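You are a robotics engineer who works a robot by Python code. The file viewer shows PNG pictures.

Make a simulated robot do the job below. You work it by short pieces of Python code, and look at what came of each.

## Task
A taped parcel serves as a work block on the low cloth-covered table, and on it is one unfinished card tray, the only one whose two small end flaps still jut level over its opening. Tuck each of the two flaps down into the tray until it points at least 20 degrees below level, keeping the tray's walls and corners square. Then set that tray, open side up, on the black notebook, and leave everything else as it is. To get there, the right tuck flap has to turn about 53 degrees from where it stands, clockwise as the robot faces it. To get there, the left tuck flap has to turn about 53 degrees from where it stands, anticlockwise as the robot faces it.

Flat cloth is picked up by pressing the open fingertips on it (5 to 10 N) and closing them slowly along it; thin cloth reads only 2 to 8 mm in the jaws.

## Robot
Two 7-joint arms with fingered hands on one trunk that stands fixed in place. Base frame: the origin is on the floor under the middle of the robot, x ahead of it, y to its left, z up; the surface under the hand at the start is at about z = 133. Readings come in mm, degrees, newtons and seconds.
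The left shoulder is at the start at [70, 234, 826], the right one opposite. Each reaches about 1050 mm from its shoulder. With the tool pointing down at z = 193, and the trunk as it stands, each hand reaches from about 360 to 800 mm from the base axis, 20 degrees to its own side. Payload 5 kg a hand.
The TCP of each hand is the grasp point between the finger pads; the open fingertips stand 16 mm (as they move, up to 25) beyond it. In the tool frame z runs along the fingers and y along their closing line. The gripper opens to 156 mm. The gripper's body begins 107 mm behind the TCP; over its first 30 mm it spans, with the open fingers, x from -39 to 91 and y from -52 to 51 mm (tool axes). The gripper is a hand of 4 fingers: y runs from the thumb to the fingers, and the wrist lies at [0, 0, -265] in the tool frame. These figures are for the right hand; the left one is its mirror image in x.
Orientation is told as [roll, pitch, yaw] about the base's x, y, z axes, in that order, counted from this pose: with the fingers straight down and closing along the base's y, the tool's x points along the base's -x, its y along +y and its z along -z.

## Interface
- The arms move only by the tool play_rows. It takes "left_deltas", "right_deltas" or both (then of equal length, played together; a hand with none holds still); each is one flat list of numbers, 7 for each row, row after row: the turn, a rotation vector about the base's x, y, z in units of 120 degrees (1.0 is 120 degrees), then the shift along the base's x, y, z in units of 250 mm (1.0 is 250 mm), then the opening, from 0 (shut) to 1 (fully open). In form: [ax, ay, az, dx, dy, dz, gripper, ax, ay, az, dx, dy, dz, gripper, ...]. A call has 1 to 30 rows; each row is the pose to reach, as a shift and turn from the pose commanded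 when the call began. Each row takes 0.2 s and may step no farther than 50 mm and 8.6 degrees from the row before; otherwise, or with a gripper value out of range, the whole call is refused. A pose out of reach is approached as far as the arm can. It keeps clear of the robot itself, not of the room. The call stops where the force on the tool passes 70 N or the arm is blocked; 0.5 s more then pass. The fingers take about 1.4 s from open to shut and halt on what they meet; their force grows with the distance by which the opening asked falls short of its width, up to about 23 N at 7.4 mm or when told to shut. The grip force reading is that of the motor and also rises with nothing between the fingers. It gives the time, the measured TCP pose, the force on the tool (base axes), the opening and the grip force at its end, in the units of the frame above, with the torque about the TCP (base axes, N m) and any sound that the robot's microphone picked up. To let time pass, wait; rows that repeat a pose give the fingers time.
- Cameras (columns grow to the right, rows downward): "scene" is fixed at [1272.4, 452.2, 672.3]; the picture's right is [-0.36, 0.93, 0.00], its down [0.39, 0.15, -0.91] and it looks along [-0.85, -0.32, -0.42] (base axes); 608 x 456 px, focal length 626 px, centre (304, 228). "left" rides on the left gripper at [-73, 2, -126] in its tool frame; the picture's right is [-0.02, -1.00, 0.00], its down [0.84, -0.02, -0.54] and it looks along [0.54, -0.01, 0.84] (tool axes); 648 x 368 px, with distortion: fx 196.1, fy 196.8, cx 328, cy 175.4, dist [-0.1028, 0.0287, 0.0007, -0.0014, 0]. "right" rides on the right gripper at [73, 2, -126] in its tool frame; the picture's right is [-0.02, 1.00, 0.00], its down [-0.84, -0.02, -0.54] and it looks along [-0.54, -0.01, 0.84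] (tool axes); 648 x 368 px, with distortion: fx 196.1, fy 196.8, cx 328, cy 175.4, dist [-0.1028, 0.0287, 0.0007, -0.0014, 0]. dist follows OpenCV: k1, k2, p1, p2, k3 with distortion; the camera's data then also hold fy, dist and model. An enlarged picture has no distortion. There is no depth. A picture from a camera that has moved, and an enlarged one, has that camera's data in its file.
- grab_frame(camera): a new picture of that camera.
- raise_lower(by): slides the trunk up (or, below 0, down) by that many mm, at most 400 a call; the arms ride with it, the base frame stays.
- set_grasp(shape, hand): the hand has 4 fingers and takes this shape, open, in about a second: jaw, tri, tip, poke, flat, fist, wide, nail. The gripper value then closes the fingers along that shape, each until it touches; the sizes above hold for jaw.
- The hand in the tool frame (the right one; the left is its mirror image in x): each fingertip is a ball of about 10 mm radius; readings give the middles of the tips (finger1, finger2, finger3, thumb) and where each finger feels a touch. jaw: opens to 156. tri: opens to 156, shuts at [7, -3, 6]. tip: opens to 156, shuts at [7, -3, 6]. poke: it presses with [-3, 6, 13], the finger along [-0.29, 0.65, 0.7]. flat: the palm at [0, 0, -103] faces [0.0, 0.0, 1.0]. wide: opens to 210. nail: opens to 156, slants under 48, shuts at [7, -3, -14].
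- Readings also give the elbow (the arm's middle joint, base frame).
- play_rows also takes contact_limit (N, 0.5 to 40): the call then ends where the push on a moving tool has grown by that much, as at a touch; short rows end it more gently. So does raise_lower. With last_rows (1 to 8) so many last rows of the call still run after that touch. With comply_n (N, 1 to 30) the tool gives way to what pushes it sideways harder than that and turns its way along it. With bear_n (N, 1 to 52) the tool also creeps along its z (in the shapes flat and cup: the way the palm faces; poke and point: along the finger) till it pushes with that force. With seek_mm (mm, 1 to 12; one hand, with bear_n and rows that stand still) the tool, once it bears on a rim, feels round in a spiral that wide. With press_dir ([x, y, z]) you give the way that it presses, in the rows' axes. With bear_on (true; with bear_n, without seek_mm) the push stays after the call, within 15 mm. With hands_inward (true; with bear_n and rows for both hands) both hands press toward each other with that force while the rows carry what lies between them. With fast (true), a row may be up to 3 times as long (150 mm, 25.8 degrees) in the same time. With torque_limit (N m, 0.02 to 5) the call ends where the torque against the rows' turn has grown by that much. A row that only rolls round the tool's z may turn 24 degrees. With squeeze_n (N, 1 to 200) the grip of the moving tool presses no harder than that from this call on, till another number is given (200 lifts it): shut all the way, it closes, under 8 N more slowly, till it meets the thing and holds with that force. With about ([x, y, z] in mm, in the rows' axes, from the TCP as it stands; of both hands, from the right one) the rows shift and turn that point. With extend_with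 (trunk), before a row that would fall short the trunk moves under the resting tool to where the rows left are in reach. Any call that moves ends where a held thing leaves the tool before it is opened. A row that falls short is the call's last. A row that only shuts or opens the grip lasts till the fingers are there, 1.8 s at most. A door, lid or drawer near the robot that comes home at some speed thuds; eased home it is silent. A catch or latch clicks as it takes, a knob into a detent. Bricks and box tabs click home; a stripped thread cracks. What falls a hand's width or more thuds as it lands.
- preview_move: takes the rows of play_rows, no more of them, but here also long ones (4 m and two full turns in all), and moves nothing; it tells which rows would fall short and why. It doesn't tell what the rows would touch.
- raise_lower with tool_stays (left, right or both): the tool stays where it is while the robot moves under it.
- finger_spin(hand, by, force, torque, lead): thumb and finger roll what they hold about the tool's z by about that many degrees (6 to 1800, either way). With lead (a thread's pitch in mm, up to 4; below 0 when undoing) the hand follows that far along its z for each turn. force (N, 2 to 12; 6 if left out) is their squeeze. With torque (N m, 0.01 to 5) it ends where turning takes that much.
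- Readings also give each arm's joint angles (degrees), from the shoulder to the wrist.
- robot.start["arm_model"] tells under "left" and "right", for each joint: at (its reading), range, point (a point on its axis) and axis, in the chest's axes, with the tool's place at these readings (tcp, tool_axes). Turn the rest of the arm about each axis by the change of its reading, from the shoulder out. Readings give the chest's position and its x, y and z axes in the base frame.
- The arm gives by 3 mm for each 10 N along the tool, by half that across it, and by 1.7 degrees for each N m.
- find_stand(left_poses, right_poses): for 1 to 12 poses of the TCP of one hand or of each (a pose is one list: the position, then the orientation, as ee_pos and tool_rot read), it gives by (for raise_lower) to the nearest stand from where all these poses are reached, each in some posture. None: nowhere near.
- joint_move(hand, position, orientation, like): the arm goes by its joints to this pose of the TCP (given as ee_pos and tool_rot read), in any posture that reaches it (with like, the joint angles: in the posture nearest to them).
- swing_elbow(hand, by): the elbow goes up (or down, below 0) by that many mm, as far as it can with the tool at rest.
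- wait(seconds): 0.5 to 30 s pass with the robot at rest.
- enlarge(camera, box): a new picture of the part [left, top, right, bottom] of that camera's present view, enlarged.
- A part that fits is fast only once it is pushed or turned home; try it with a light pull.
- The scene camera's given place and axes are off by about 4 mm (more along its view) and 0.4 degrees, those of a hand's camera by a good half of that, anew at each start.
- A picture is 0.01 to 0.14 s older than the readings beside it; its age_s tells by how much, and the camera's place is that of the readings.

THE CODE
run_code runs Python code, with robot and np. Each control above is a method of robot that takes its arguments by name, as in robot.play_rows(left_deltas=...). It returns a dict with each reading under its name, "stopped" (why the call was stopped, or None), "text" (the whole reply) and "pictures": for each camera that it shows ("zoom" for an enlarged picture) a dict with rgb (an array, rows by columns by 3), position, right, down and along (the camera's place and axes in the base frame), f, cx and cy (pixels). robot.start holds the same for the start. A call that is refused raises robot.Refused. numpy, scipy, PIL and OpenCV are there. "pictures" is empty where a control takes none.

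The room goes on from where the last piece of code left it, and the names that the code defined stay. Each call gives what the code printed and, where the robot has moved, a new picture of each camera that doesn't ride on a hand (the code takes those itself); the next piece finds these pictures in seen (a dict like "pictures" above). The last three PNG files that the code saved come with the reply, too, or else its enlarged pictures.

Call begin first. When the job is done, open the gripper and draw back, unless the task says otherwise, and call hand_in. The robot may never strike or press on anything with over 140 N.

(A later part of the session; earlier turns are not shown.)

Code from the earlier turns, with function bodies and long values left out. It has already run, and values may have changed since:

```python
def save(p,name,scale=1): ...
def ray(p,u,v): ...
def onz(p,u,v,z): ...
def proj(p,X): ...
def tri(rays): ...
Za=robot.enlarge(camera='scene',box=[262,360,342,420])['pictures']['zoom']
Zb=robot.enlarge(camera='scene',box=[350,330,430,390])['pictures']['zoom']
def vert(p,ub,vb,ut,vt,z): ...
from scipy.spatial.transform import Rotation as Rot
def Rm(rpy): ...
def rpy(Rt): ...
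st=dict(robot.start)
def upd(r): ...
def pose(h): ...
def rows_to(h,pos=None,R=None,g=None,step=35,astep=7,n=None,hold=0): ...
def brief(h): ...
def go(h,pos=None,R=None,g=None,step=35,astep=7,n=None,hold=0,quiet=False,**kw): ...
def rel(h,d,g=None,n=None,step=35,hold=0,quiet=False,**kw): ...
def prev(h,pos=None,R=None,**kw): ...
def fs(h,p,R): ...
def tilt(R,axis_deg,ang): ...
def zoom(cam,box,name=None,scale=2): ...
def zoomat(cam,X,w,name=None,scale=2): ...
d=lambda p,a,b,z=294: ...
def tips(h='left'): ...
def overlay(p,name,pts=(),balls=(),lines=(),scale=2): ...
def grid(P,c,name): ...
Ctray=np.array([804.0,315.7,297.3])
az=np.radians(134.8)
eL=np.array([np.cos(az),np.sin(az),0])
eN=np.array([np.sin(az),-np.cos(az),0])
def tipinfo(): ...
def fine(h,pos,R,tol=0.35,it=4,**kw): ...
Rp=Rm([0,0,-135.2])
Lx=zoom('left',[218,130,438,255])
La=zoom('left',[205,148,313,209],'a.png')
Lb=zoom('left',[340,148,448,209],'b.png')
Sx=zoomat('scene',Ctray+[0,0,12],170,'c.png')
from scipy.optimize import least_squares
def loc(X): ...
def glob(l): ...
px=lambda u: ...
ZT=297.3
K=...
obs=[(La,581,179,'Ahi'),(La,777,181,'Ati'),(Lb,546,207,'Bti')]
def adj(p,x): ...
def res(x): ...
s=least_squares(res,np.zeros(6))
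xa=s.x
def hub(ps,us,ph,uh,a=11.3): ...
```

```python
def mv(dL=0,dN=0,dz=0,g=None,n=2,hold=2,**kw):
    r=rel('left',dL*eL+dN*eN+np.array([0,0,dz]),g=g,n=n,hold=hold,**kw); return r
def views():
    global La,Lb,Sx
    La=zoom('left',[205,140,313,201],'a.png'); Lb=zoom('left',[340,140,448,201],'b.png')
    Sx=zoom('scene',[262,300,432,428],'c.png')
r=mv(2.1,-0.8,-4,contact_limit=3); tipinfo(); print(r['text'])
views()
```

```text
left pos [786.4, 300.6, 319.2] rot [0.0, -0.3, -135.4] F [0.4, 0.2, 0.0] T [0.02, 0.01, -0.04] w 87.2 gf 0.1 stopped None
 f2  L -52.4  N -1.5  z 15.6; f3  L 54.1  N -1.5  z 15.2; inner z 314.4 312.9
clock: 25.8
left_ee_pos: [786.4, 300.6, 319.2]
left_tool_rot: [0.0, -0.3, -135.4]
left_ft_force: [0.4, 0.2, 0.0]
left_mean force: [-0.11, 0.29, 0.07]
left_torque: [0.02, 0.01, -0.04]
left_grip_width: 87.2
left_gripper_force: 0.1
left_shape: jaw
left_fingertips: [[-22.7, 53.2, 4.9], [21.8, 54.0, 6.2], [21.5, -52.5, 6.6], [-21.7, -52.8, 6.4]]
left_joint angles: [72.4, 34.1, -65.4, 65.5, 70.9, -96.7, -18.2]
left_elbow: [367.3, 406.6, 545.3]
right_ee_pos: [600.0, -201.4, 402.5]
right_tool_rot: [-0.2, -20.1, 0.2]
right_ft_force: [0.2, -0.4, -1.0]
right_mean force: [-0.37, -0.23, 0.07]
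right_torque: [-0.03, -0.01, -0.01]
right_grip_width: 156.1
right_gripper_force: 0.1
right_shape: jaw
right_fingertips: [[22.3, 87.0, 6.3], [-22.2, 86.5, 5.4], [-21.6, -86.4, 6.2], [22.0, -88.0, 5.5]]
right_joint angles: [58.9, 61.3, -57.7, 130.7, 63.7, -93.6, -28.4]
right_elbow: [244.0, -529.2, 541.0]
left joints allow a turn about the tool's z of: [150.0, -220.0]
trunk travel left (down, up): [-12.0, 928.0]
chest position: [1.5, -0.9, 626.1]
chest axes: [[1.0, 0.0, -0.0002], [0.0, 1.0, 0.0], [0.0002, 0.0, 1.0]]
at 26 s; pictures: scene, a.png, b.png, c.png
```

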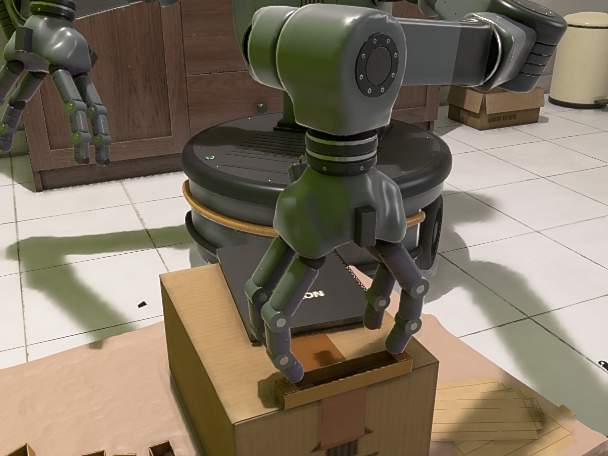

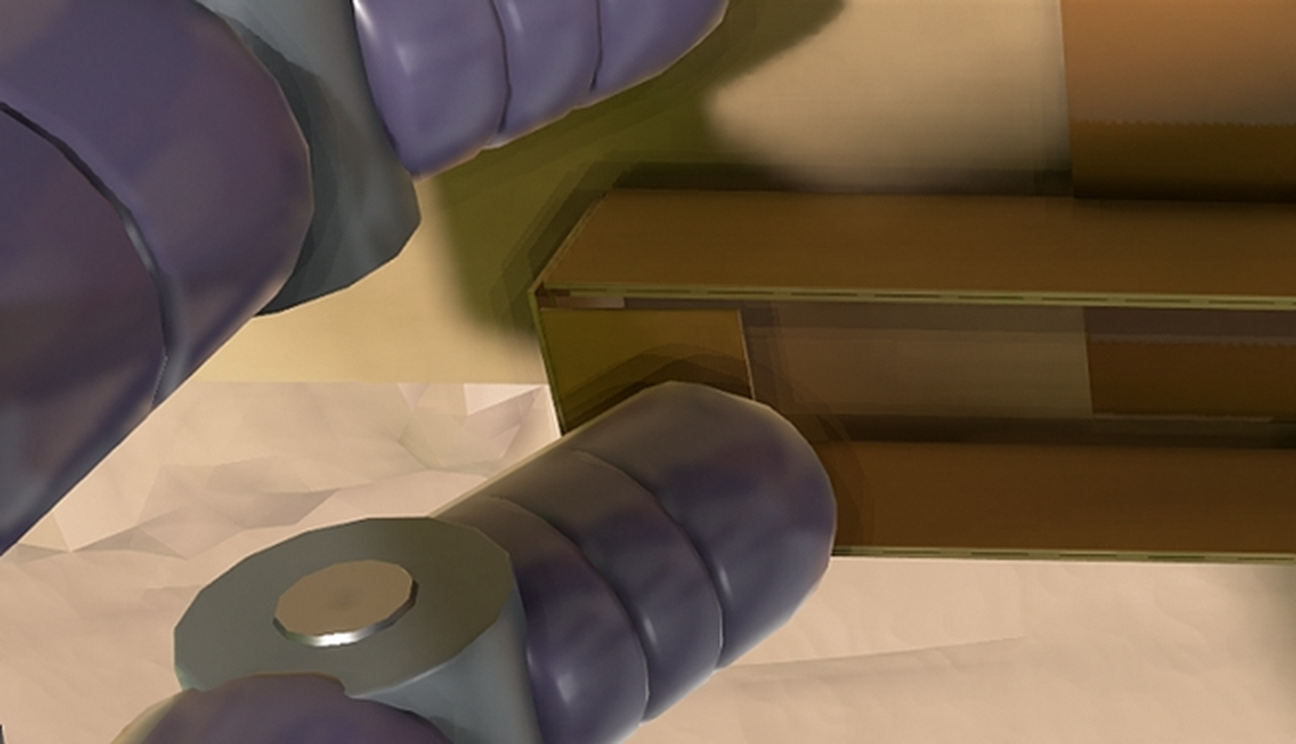

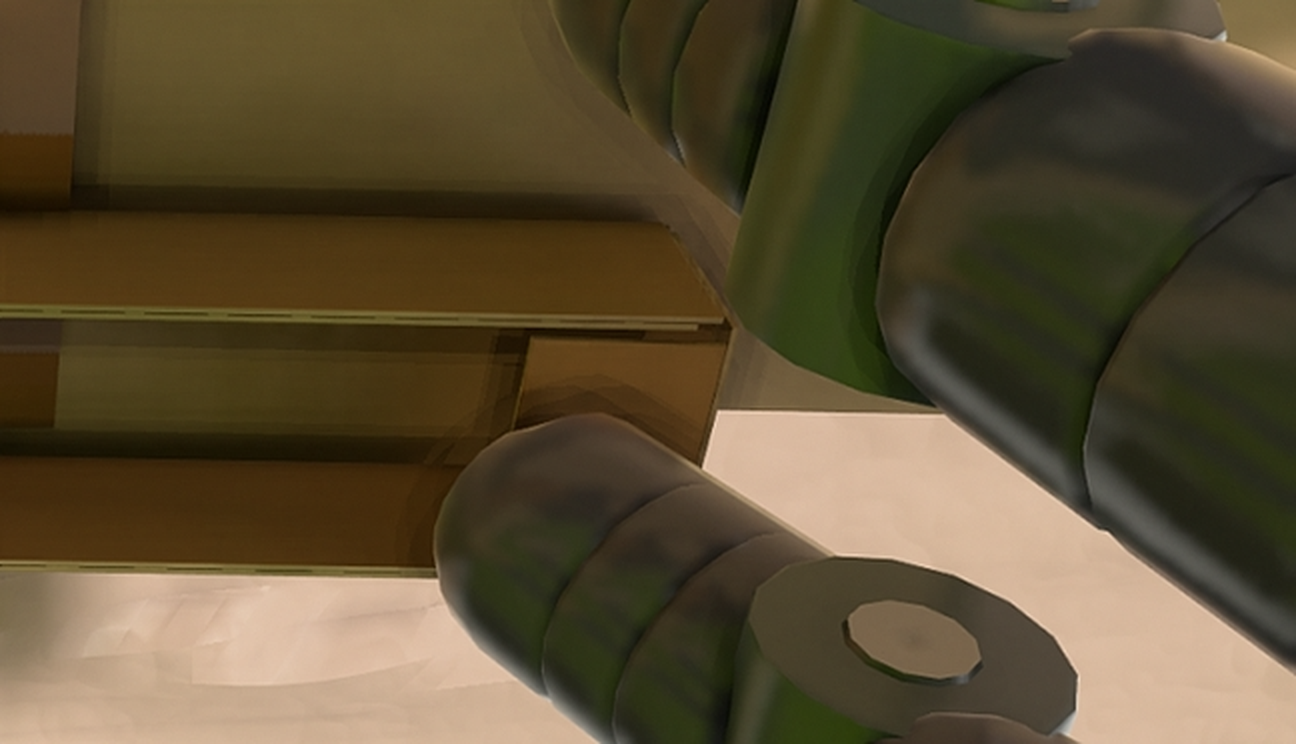

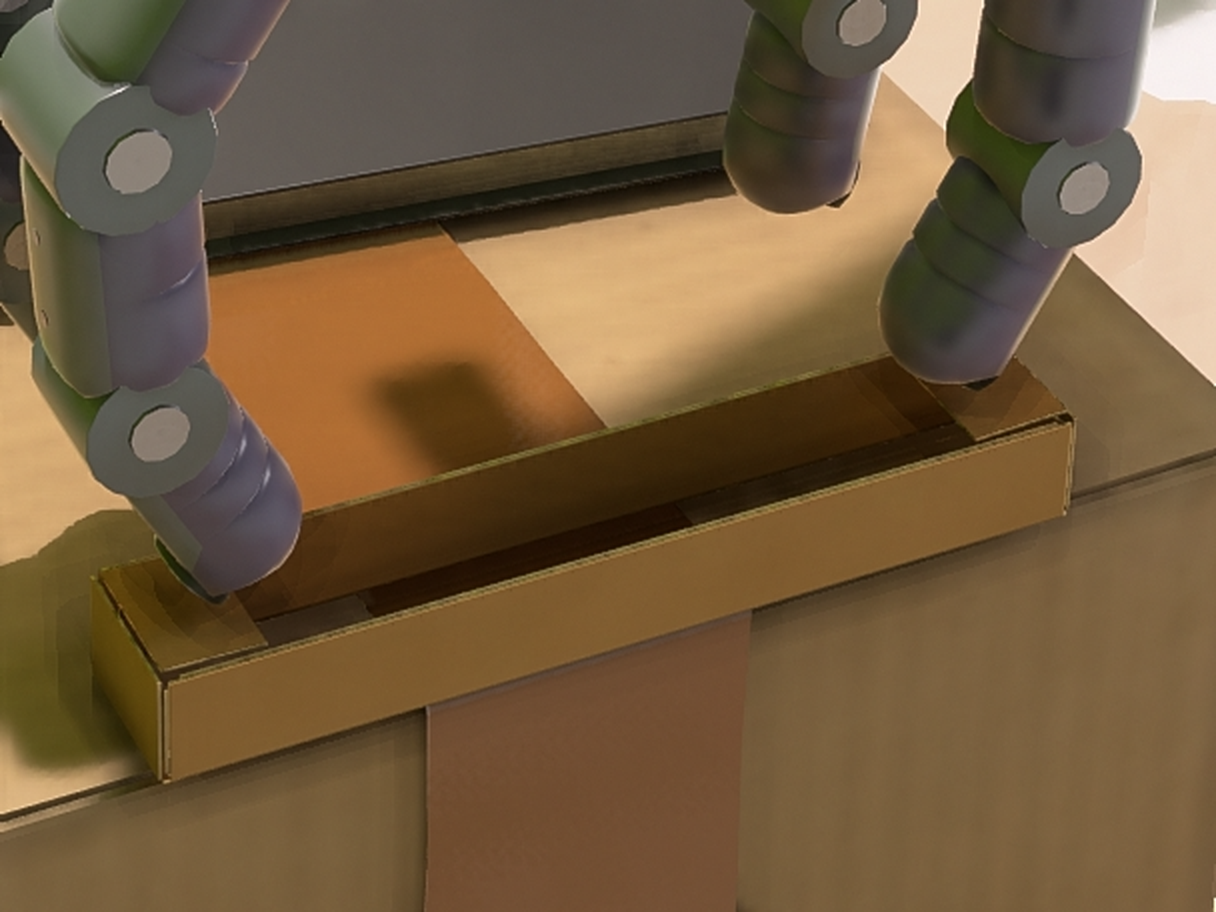

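```python
def fit(obs_):
    global obs,xa
    obs=obs_; s=least_squares(res,np.zeros(6)); xa=s.x; print('adj',np.round(xa,2),'res',s.fun[:2*len(obs)])
def onN(p,u,v,N):
    o,d=ray(p,px(u),px(v)); t=(N-(o-Ctray)@eN)/(d@eN); return loc(o+t*d)
fit([(La,541,308,'Ahi'),(La,741,310,'Ati'),(Lb,529,338,'Bti'),(Lb,724,342,'Bhi')])
for p,u,v in [(La,900,551),(Lb,400,573),(La,900,297),(Lb,400,321)]: print('wall',loc(onz(adj(p,xa),px(u),px(v),ZT)))
print(hub(Sx,(160,433),adj(La,xa),(344,598),10.8),hub(Sx,(1084,188),adj(Lb,xa),(913,639),10.8))
for N in (2,4,6): print(N,onN(Sx,218,601,N),onN(Sx,980,389,N))
```

```text
adj [-0.  -0.8 -1.8  0.1  0.3 -0.1] res [ 1.4 -2.2 -1.5  2.3  0.1  1.2  0.  -1.3]
wall [-43.2  11.3   0. ]
wall [46.  11.9  0. ]
wall [-40.5 -12.1   0. ]
wall [ 42.4 -11.6   0. ]
(array([-66.8,  -0.6,  36.9]), array([0.2, 0.2])) (array([66.7,  0.1, 37. ]), array([0.1, 0.1]))
2 [-56.    2.    1.4] [58.6  2.   0.5]
4 [-56.9   4.    3.2] [57.3  4.   2.3]
6 [-57.7   6.    4.9] [55.9  6.   4. ]
at 26 s; pictures: none, as the robot has not moved
```

```python
def show(r):
    for l in r['text'].split('\n'):
        if l.startswith('left') and any(k in l for k in('mean','touch','feel','fingertips')) or not any(l.startswith(k) for k in('left','right','chest','trunk','clock')): print(l)
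r=mv(0,0,-7,n=7,hold=3,contact_limit=8); tipinfo(); show(r)
views()
```

```text
left pos [787.1, 300.2, 312.1] rot [0.0, -0.3, -135.4] F [0.3, -0.1, 0.6] T [0.01, -0.02, 0.01] w 87.2 gf 0.1 stopped None
 f2  L -53.2  N -1.3  z 8.5; f3  L 53.3  N -1.3  z 8.1; inner z 307.3 305.8
left_mean force: [0.07, -0.27, 0.2]
left_fingertips: [[-22.7, 53.2, 4.9], [21.8, 54.0, 6.2], [21.5, -52.5, 6.6], [-21.7, -52.8, 6.4]]
at 28 s; pictures: scene, a.png, b.png, c.png
```

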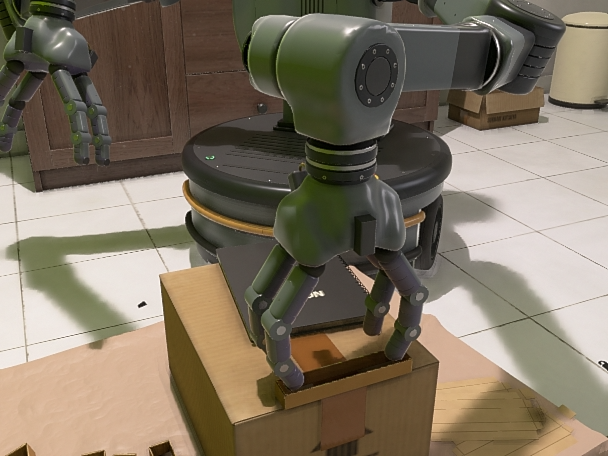

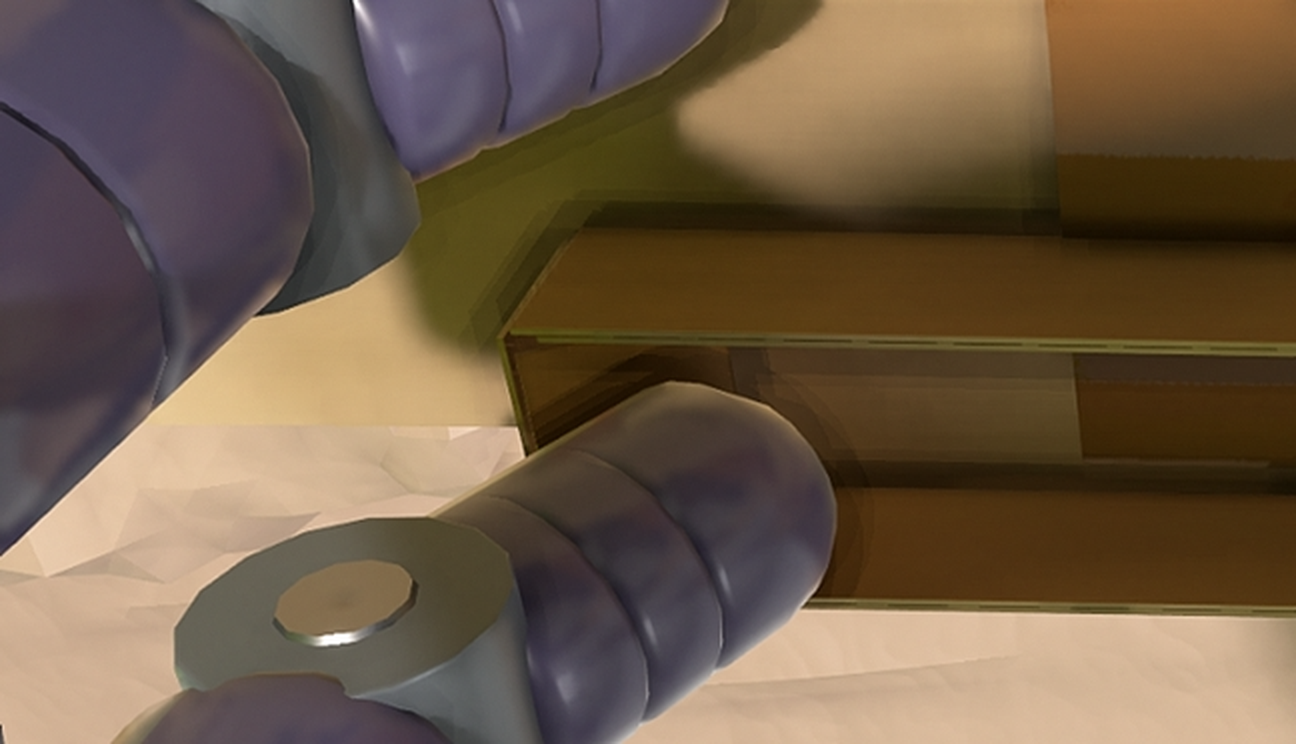

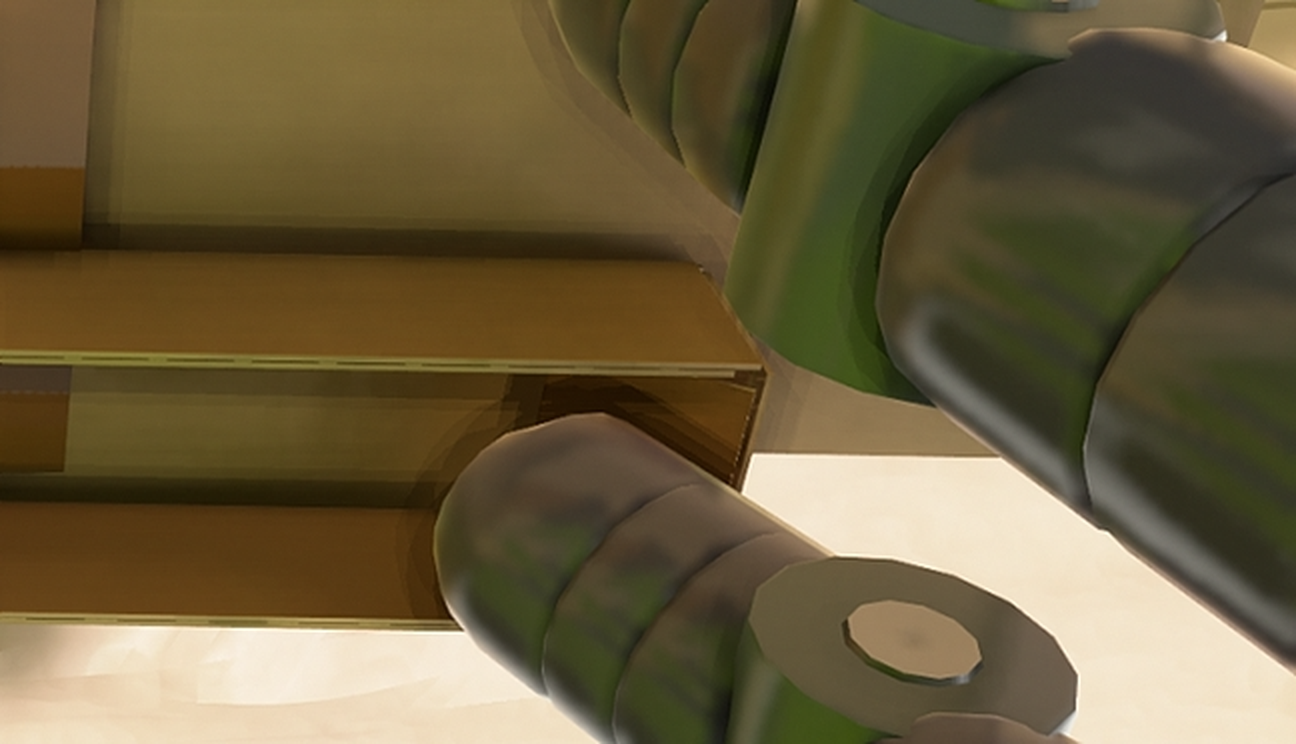

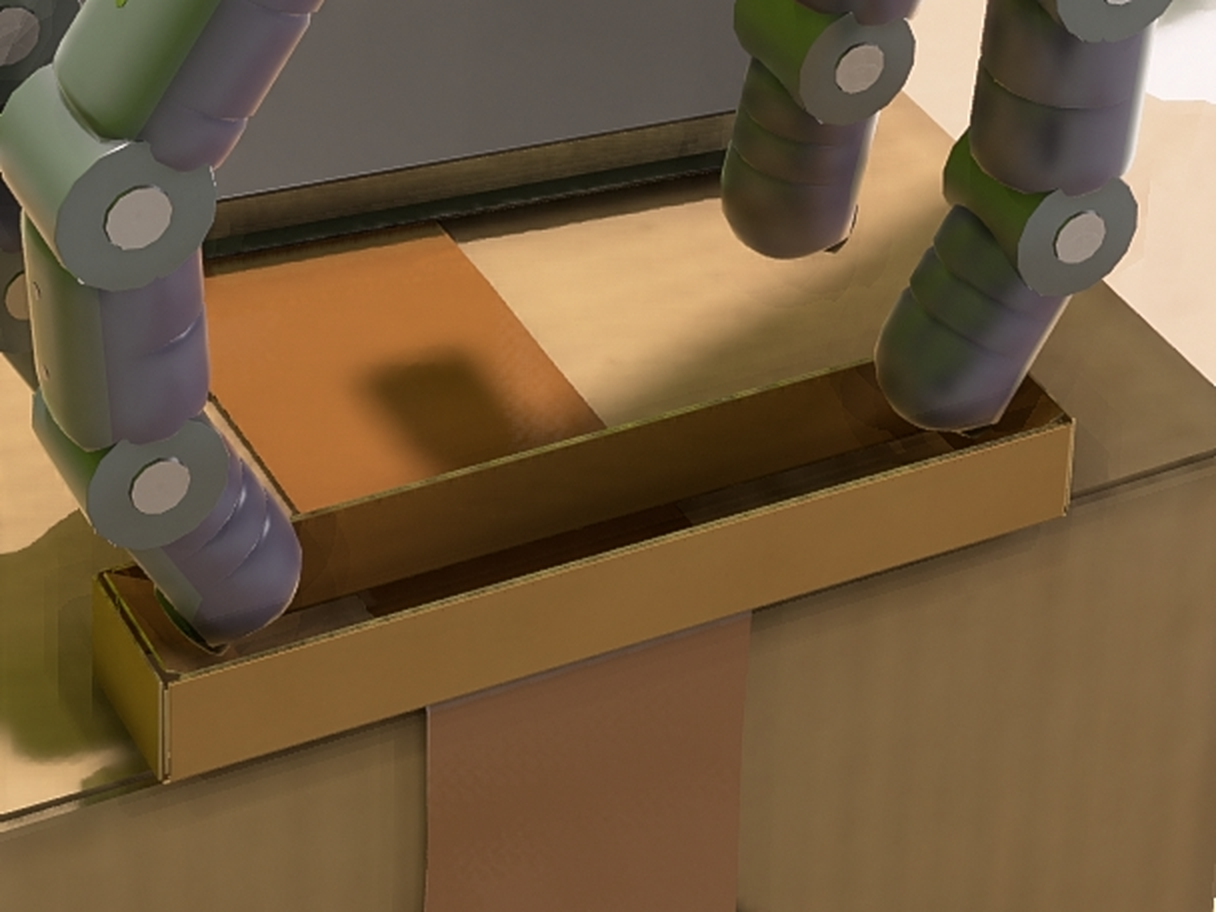

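```python
r=mv(0,0.1,-4,n=5,hold=3,contact_limit=3); tipinfo(); show(r)
views()
```

```text
left pos [785.4, 300.5, 308.3] rot [0.0, -0.3, -135.4] F [1.4, 0.5, -0.2] T [-0.03, 0.01, 0.02] w 87.2 gf 0.0 stopped None
 f2  L -51.8  N -2.3  z 4.7; f3  L 54.7  N -2.3  z 4.3; inner z 303.5 302.0
left_mean force: [0.26, 0.2, 0.03]
left_fingertips: [[-22.7, 53.2, 4.9], [21.8, 54.0, 6.2], [21.5, -52.5, 6.6], [-21.7, -52.8, 6.4]]
at 30 s; pictures: scene, a.png, b.png, c.png
```

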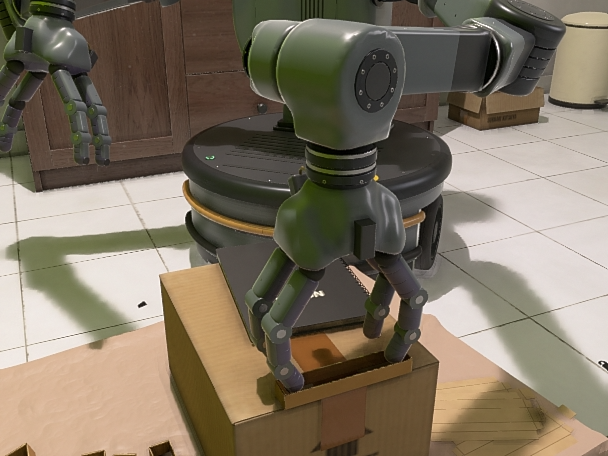

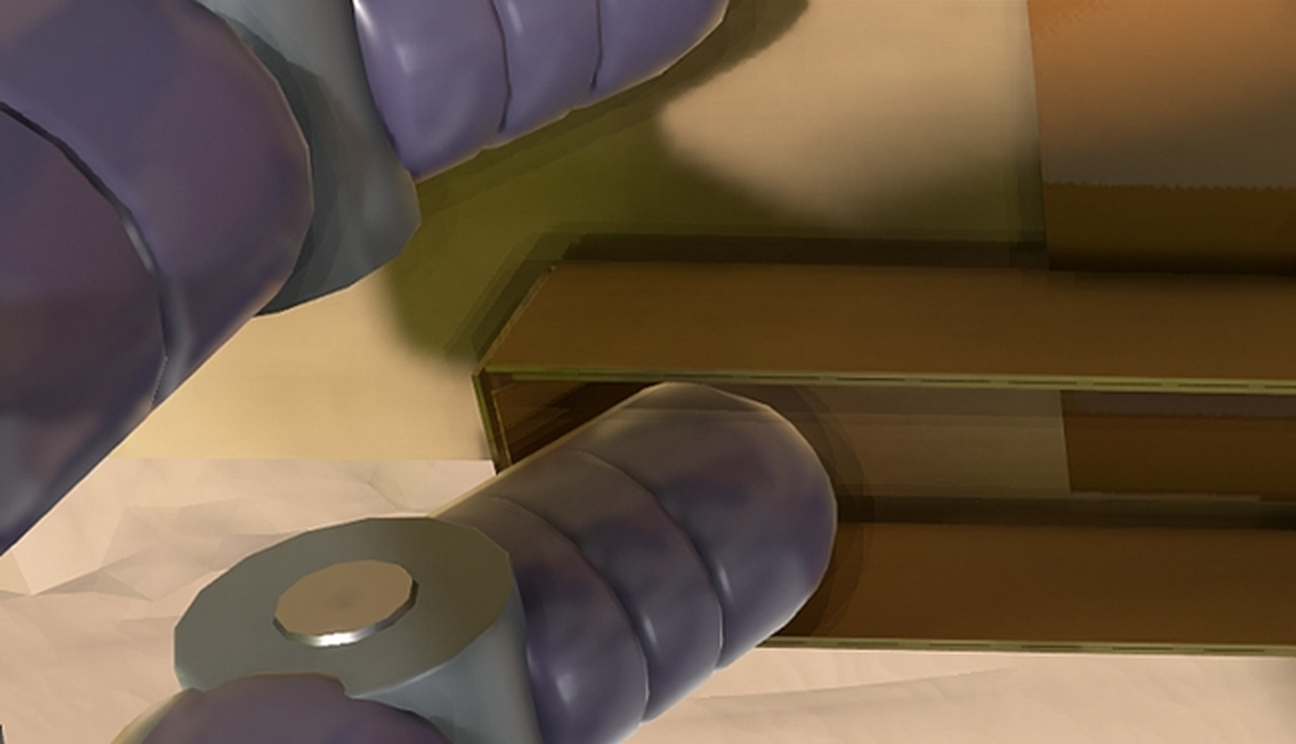

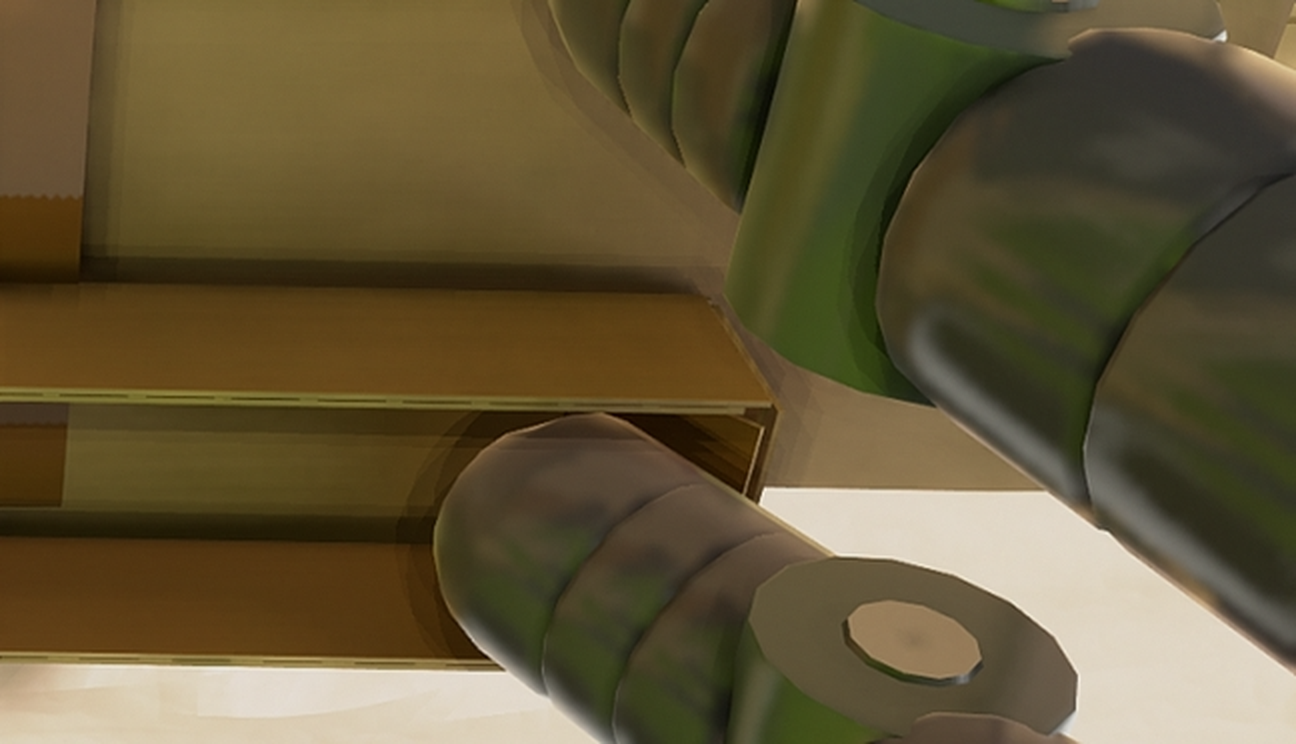

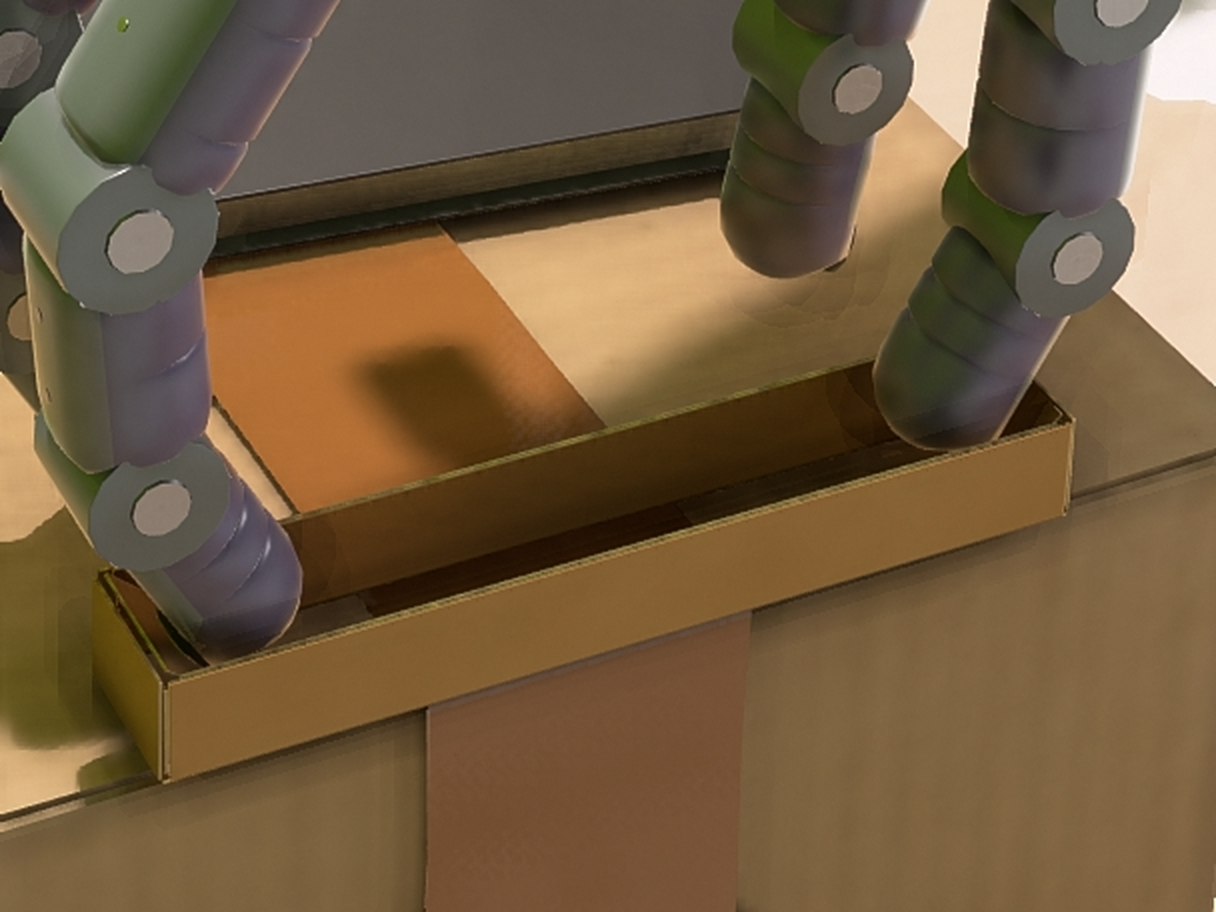

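```python
K['Aw']=glob([-40.5,-12.1,0]);K['Bw']=glob([42.4,-11.6,0])
def fitwall(pts,extra=()):
    # pts: (picture,u,v,N of the wall's top edge); extra: (picture,u,v,L)
    def rs(x):
        r=[(loc(onz(adj(p,x),px(u),px(v),ZT))[1]-N)/0.1 for p,u,v,N in pts]
        r+=[(loc(onz(adj(p,x),px(u),px(v),ZT))[0]-Lw)/0.1 for p,u,v,Lw in extra]
        return np.r_[r,x[:3]/2,x[3:]/0.3]
    s=least_squares(rs,np.zeros(6)); print(np.round(s.x,2),s.fun[:len(pts)+len(extra)]); return s.x
xa=fitwall([(La,900,380,-12.1),(La,900,643,11.3),(Lb,400,403,-11.6),(Lb,400,663,11.9)],[(La,477,378,-68.3),(Lb,774,412,68.3)])
print(hub(Sx,(161,507),adj(La,xa),(344,598),10.8),hub(Sx,(1078,258),adj(Lb,xa),(913,639),10.8))
```

```text
[ 0.1  0.4  0.5 -0.3  0.5 -0.1] [-1.1  1.2 -0.8  0.8  0.3 -0.3]
(array([-67. ,  -0.6,  25.7]), array([0., 0.])) (array([67.5, -0.2, 25.8]), array([0.7, 0.7]))
at 30 s; pictures: none, as the robot has not moved
```

```python
r=mv(-0.1,0.3,-4,n=6,hold=3,contact_limit=3); tipinfo(); show(r)
views()
```

```text
left pos [787.0, 301.3, 304.2] rot [0.0, -0.3, -135.4] F [-0.3, -0.8, -0.4] T [0.01, 0.01, 0.02] w 87.4 gf 0.0 stopped None
 f2  L -52.3  N -0.6  z 0.6; f3  L 54.2  N -0.6  z 0.2; inner z 299.4 297.9
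left_mean force: [-0.14, 0.13, 0.59]
left_fingertips: [[-22.7, 53.2, 4.9], [21.8, 54.0, 6.2], [21.5, -52.5, 6.6], [-21.7, -52.8, 6.4]]
at 32 s; pictures: scene, a.png, b.png, c.png
```

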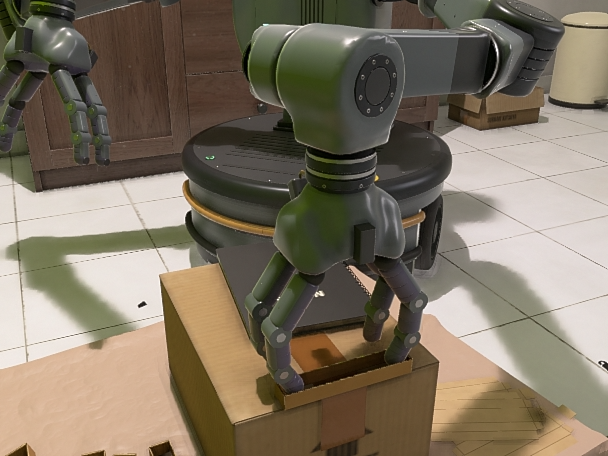

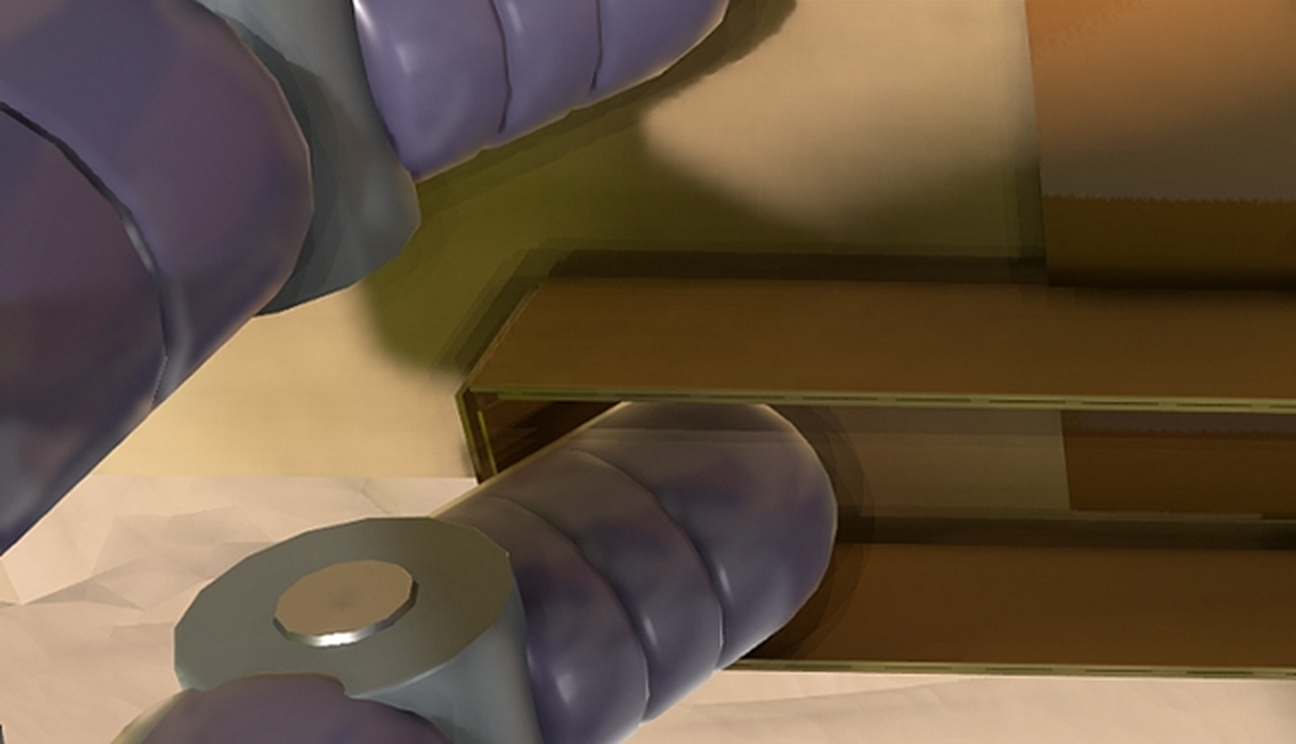

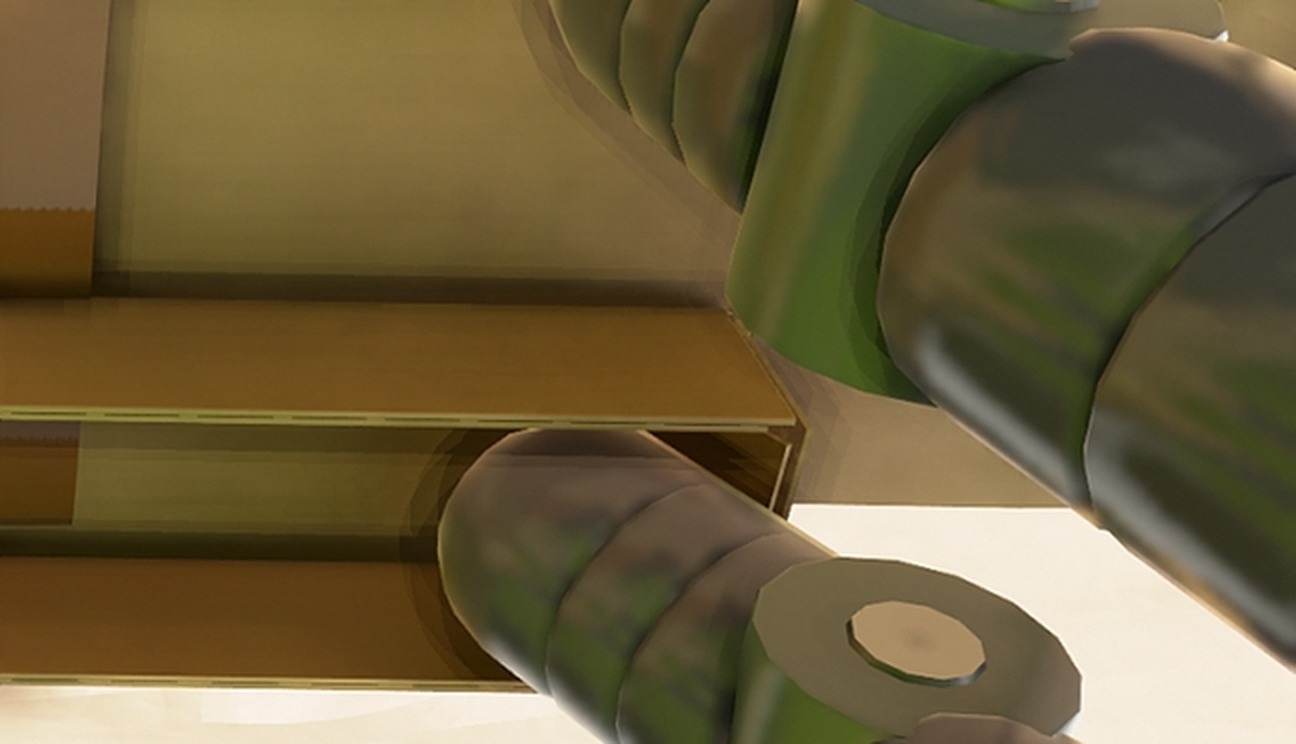

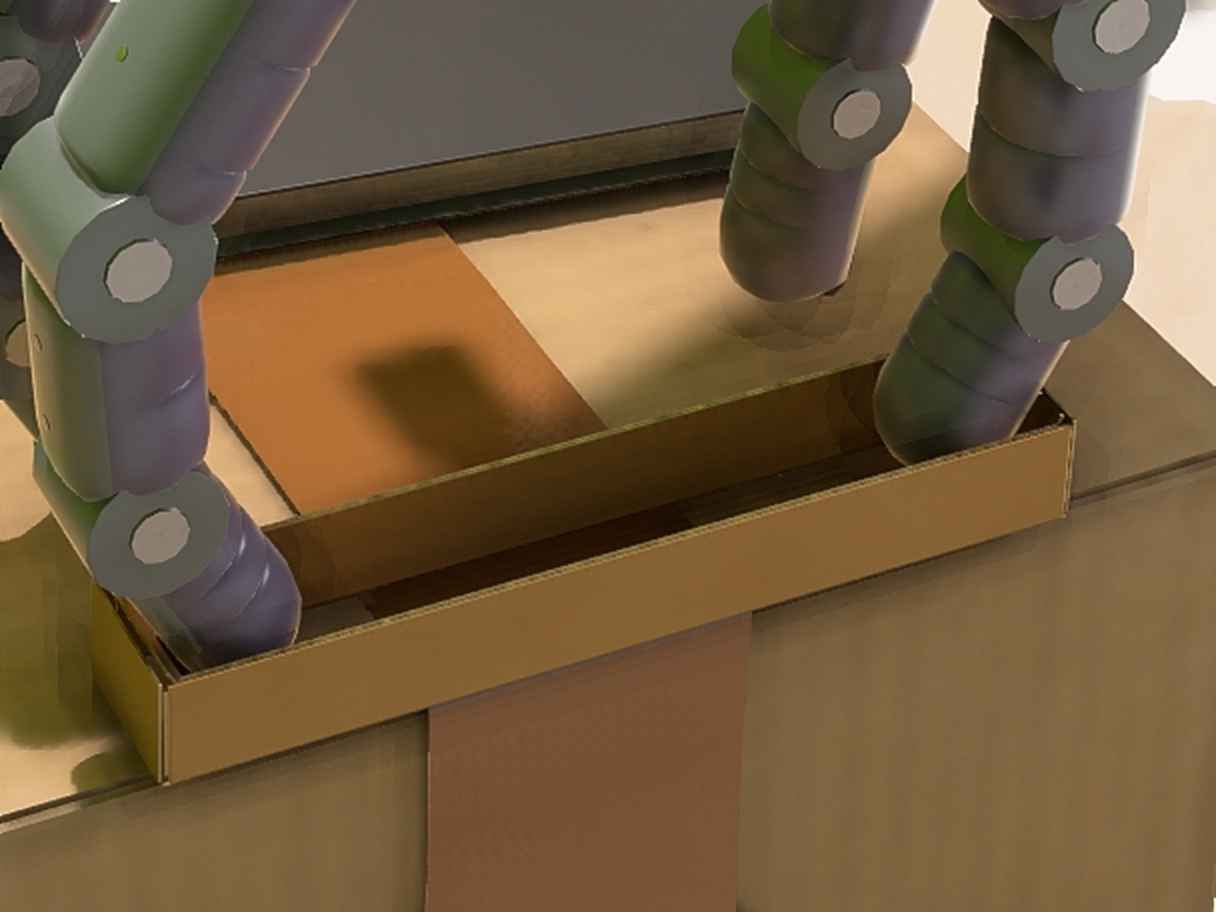

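```python
upd(robot.wait(seconds=1))
r=mv(0,-0.2,12,n=10,hold=1,contact_limit=3); show(r)
Sx=zoom('scene',[262,300,432,428],'a.png')
r=mv(0,0,25,n=5,hold=1); show(r)
Sx=zoom('scene',[262,300,432,428],'b.png')
Lx=zoom('left',[218,110,438,235],'c.png')
```

```text
left pos [786.7, 300.9, 317.9] rot [0.0, -0.3, -135.4] F [0.1, -0.2, 0.5] T [-0.03, -0.01, 0.0] w 87.5 gf 0.1 stopped None
left_fingertips: [[-22.7, 53.2, 4.9], [21.8, 54.0, 6.2], [21.5, -54.2, 5.8], [-21.7, -52.8, 6.4]]
left pos [784.9, 300.4, 340.5] rot [0.0, -0.3, -135.4] F [-0.4, 1.1, -0.1] T [-0.01, 0.0, 0.0] w 87.5 gf 0.1 stopped None
left_fingertips: [[-22.7, 53.2, 4.9], [21.8, 54.0, 6.2], [21.5, -54.2, 5.8], [-21.7, -52.8, 6.4]]
at 37 s; pictures: scene, a.png, b.png, c.png
```

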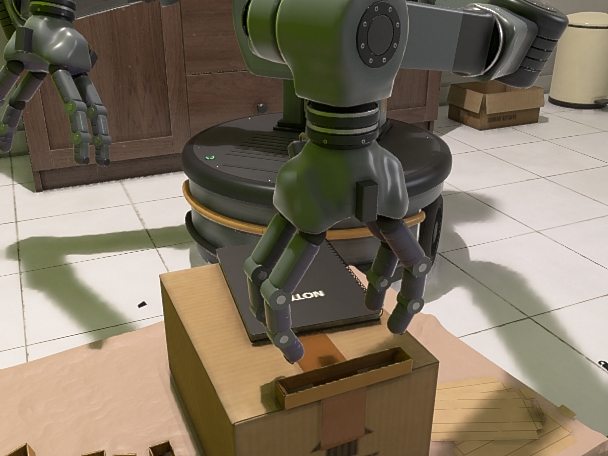

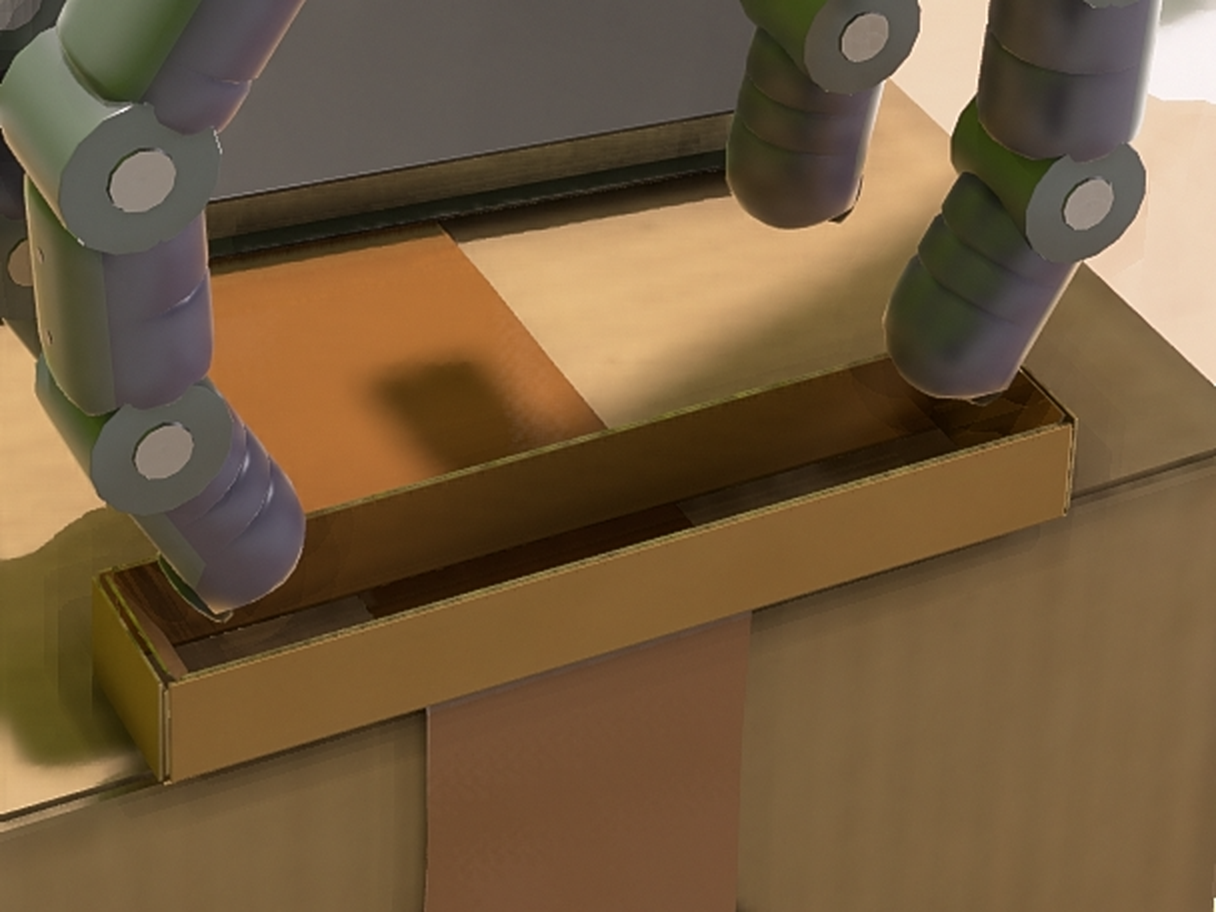

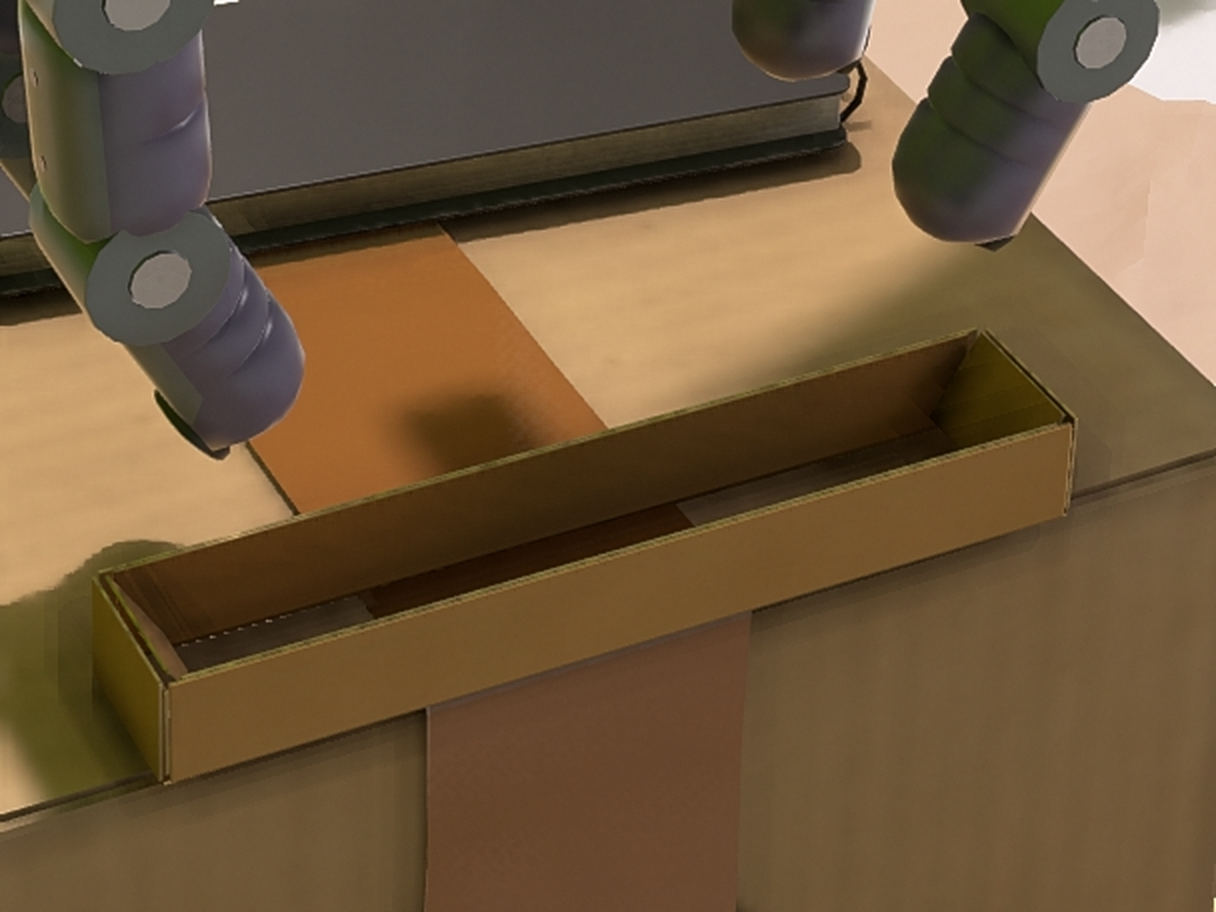

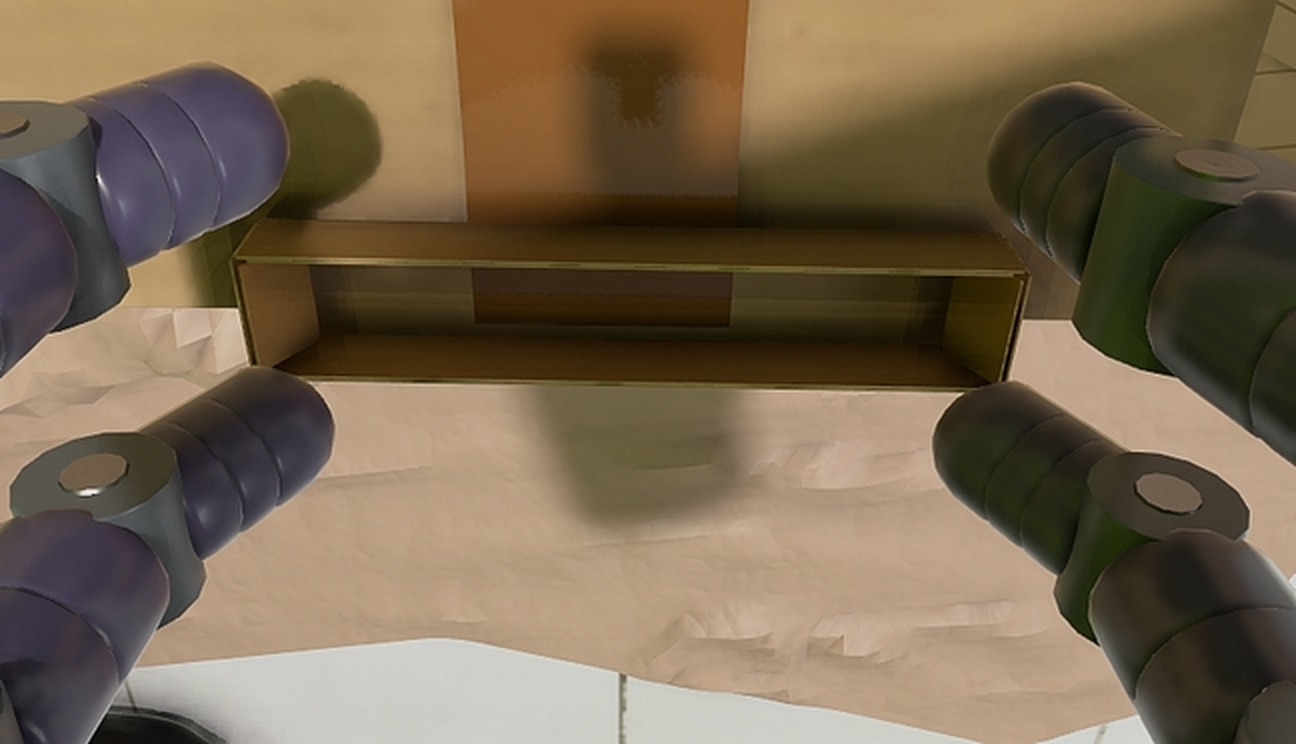

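```python
def ang(h,t): d=t-h; return np.round([np.degrees(np.arctan2(-d[2],abs(d[0]))),np.hypot(d[0],d[2])],1)
print('B scene',ang(onN(Sx,979,333,-10.3),onN(Sx,928,416,-10.3)))
print('A hand',ang(onN(Lx,258,373,10.5),onN(Lx,320,338,10.5)),'B hand',ang(onN(Lx,998,385,10.5),onN(Lx,942,349,10.5)))
Za2=zoom('scene',[262,360,342,420],'a.png'); Zb2=zoom('scene',[350,330,430,390],'b.png')
go('left',Ctray+[0,0,55]-8*eN,Rm([0,0,-45.2]),g=0.36,hold=3)
upd(robot.wait(seconds=1)); brief('left'); print(st['left_fingertips'],st['left_joint angles'])
Lx=zoom('left',[200,60,456,260],'c.png')
```

```text
B scene [58.  14.2]
A hand [58.2 15. ] B hand [59.6 14.4]
left pos [801.3, 308.6, 353.6] rot [-0.1, -0.1, -45.3] F [-0.1, 0.6, 0.1] T [-0.02, 0.0, -0.01] w 57.0 gf 0.0 stopped None
left pos [801.4, 308.7, 353.2] rot [-0.2, 0.0, -45.3] F [-0.3, 1.3, -0.1] T [-0.04, 0.0, -0.03] w 57.3 gf 0.0 stopped None
[[-21.9, 37.9, 6.3], [21.7, 37.4, 5.4], [22.0, -36.3, 5.8], [-21.7, -38.3, 5.6]] [72.4, 29.8, -57.2, 60.1, 64.5, -101.9, 67.8]
at 41 s; pictures: scene, a.png, b.png, c.png
```

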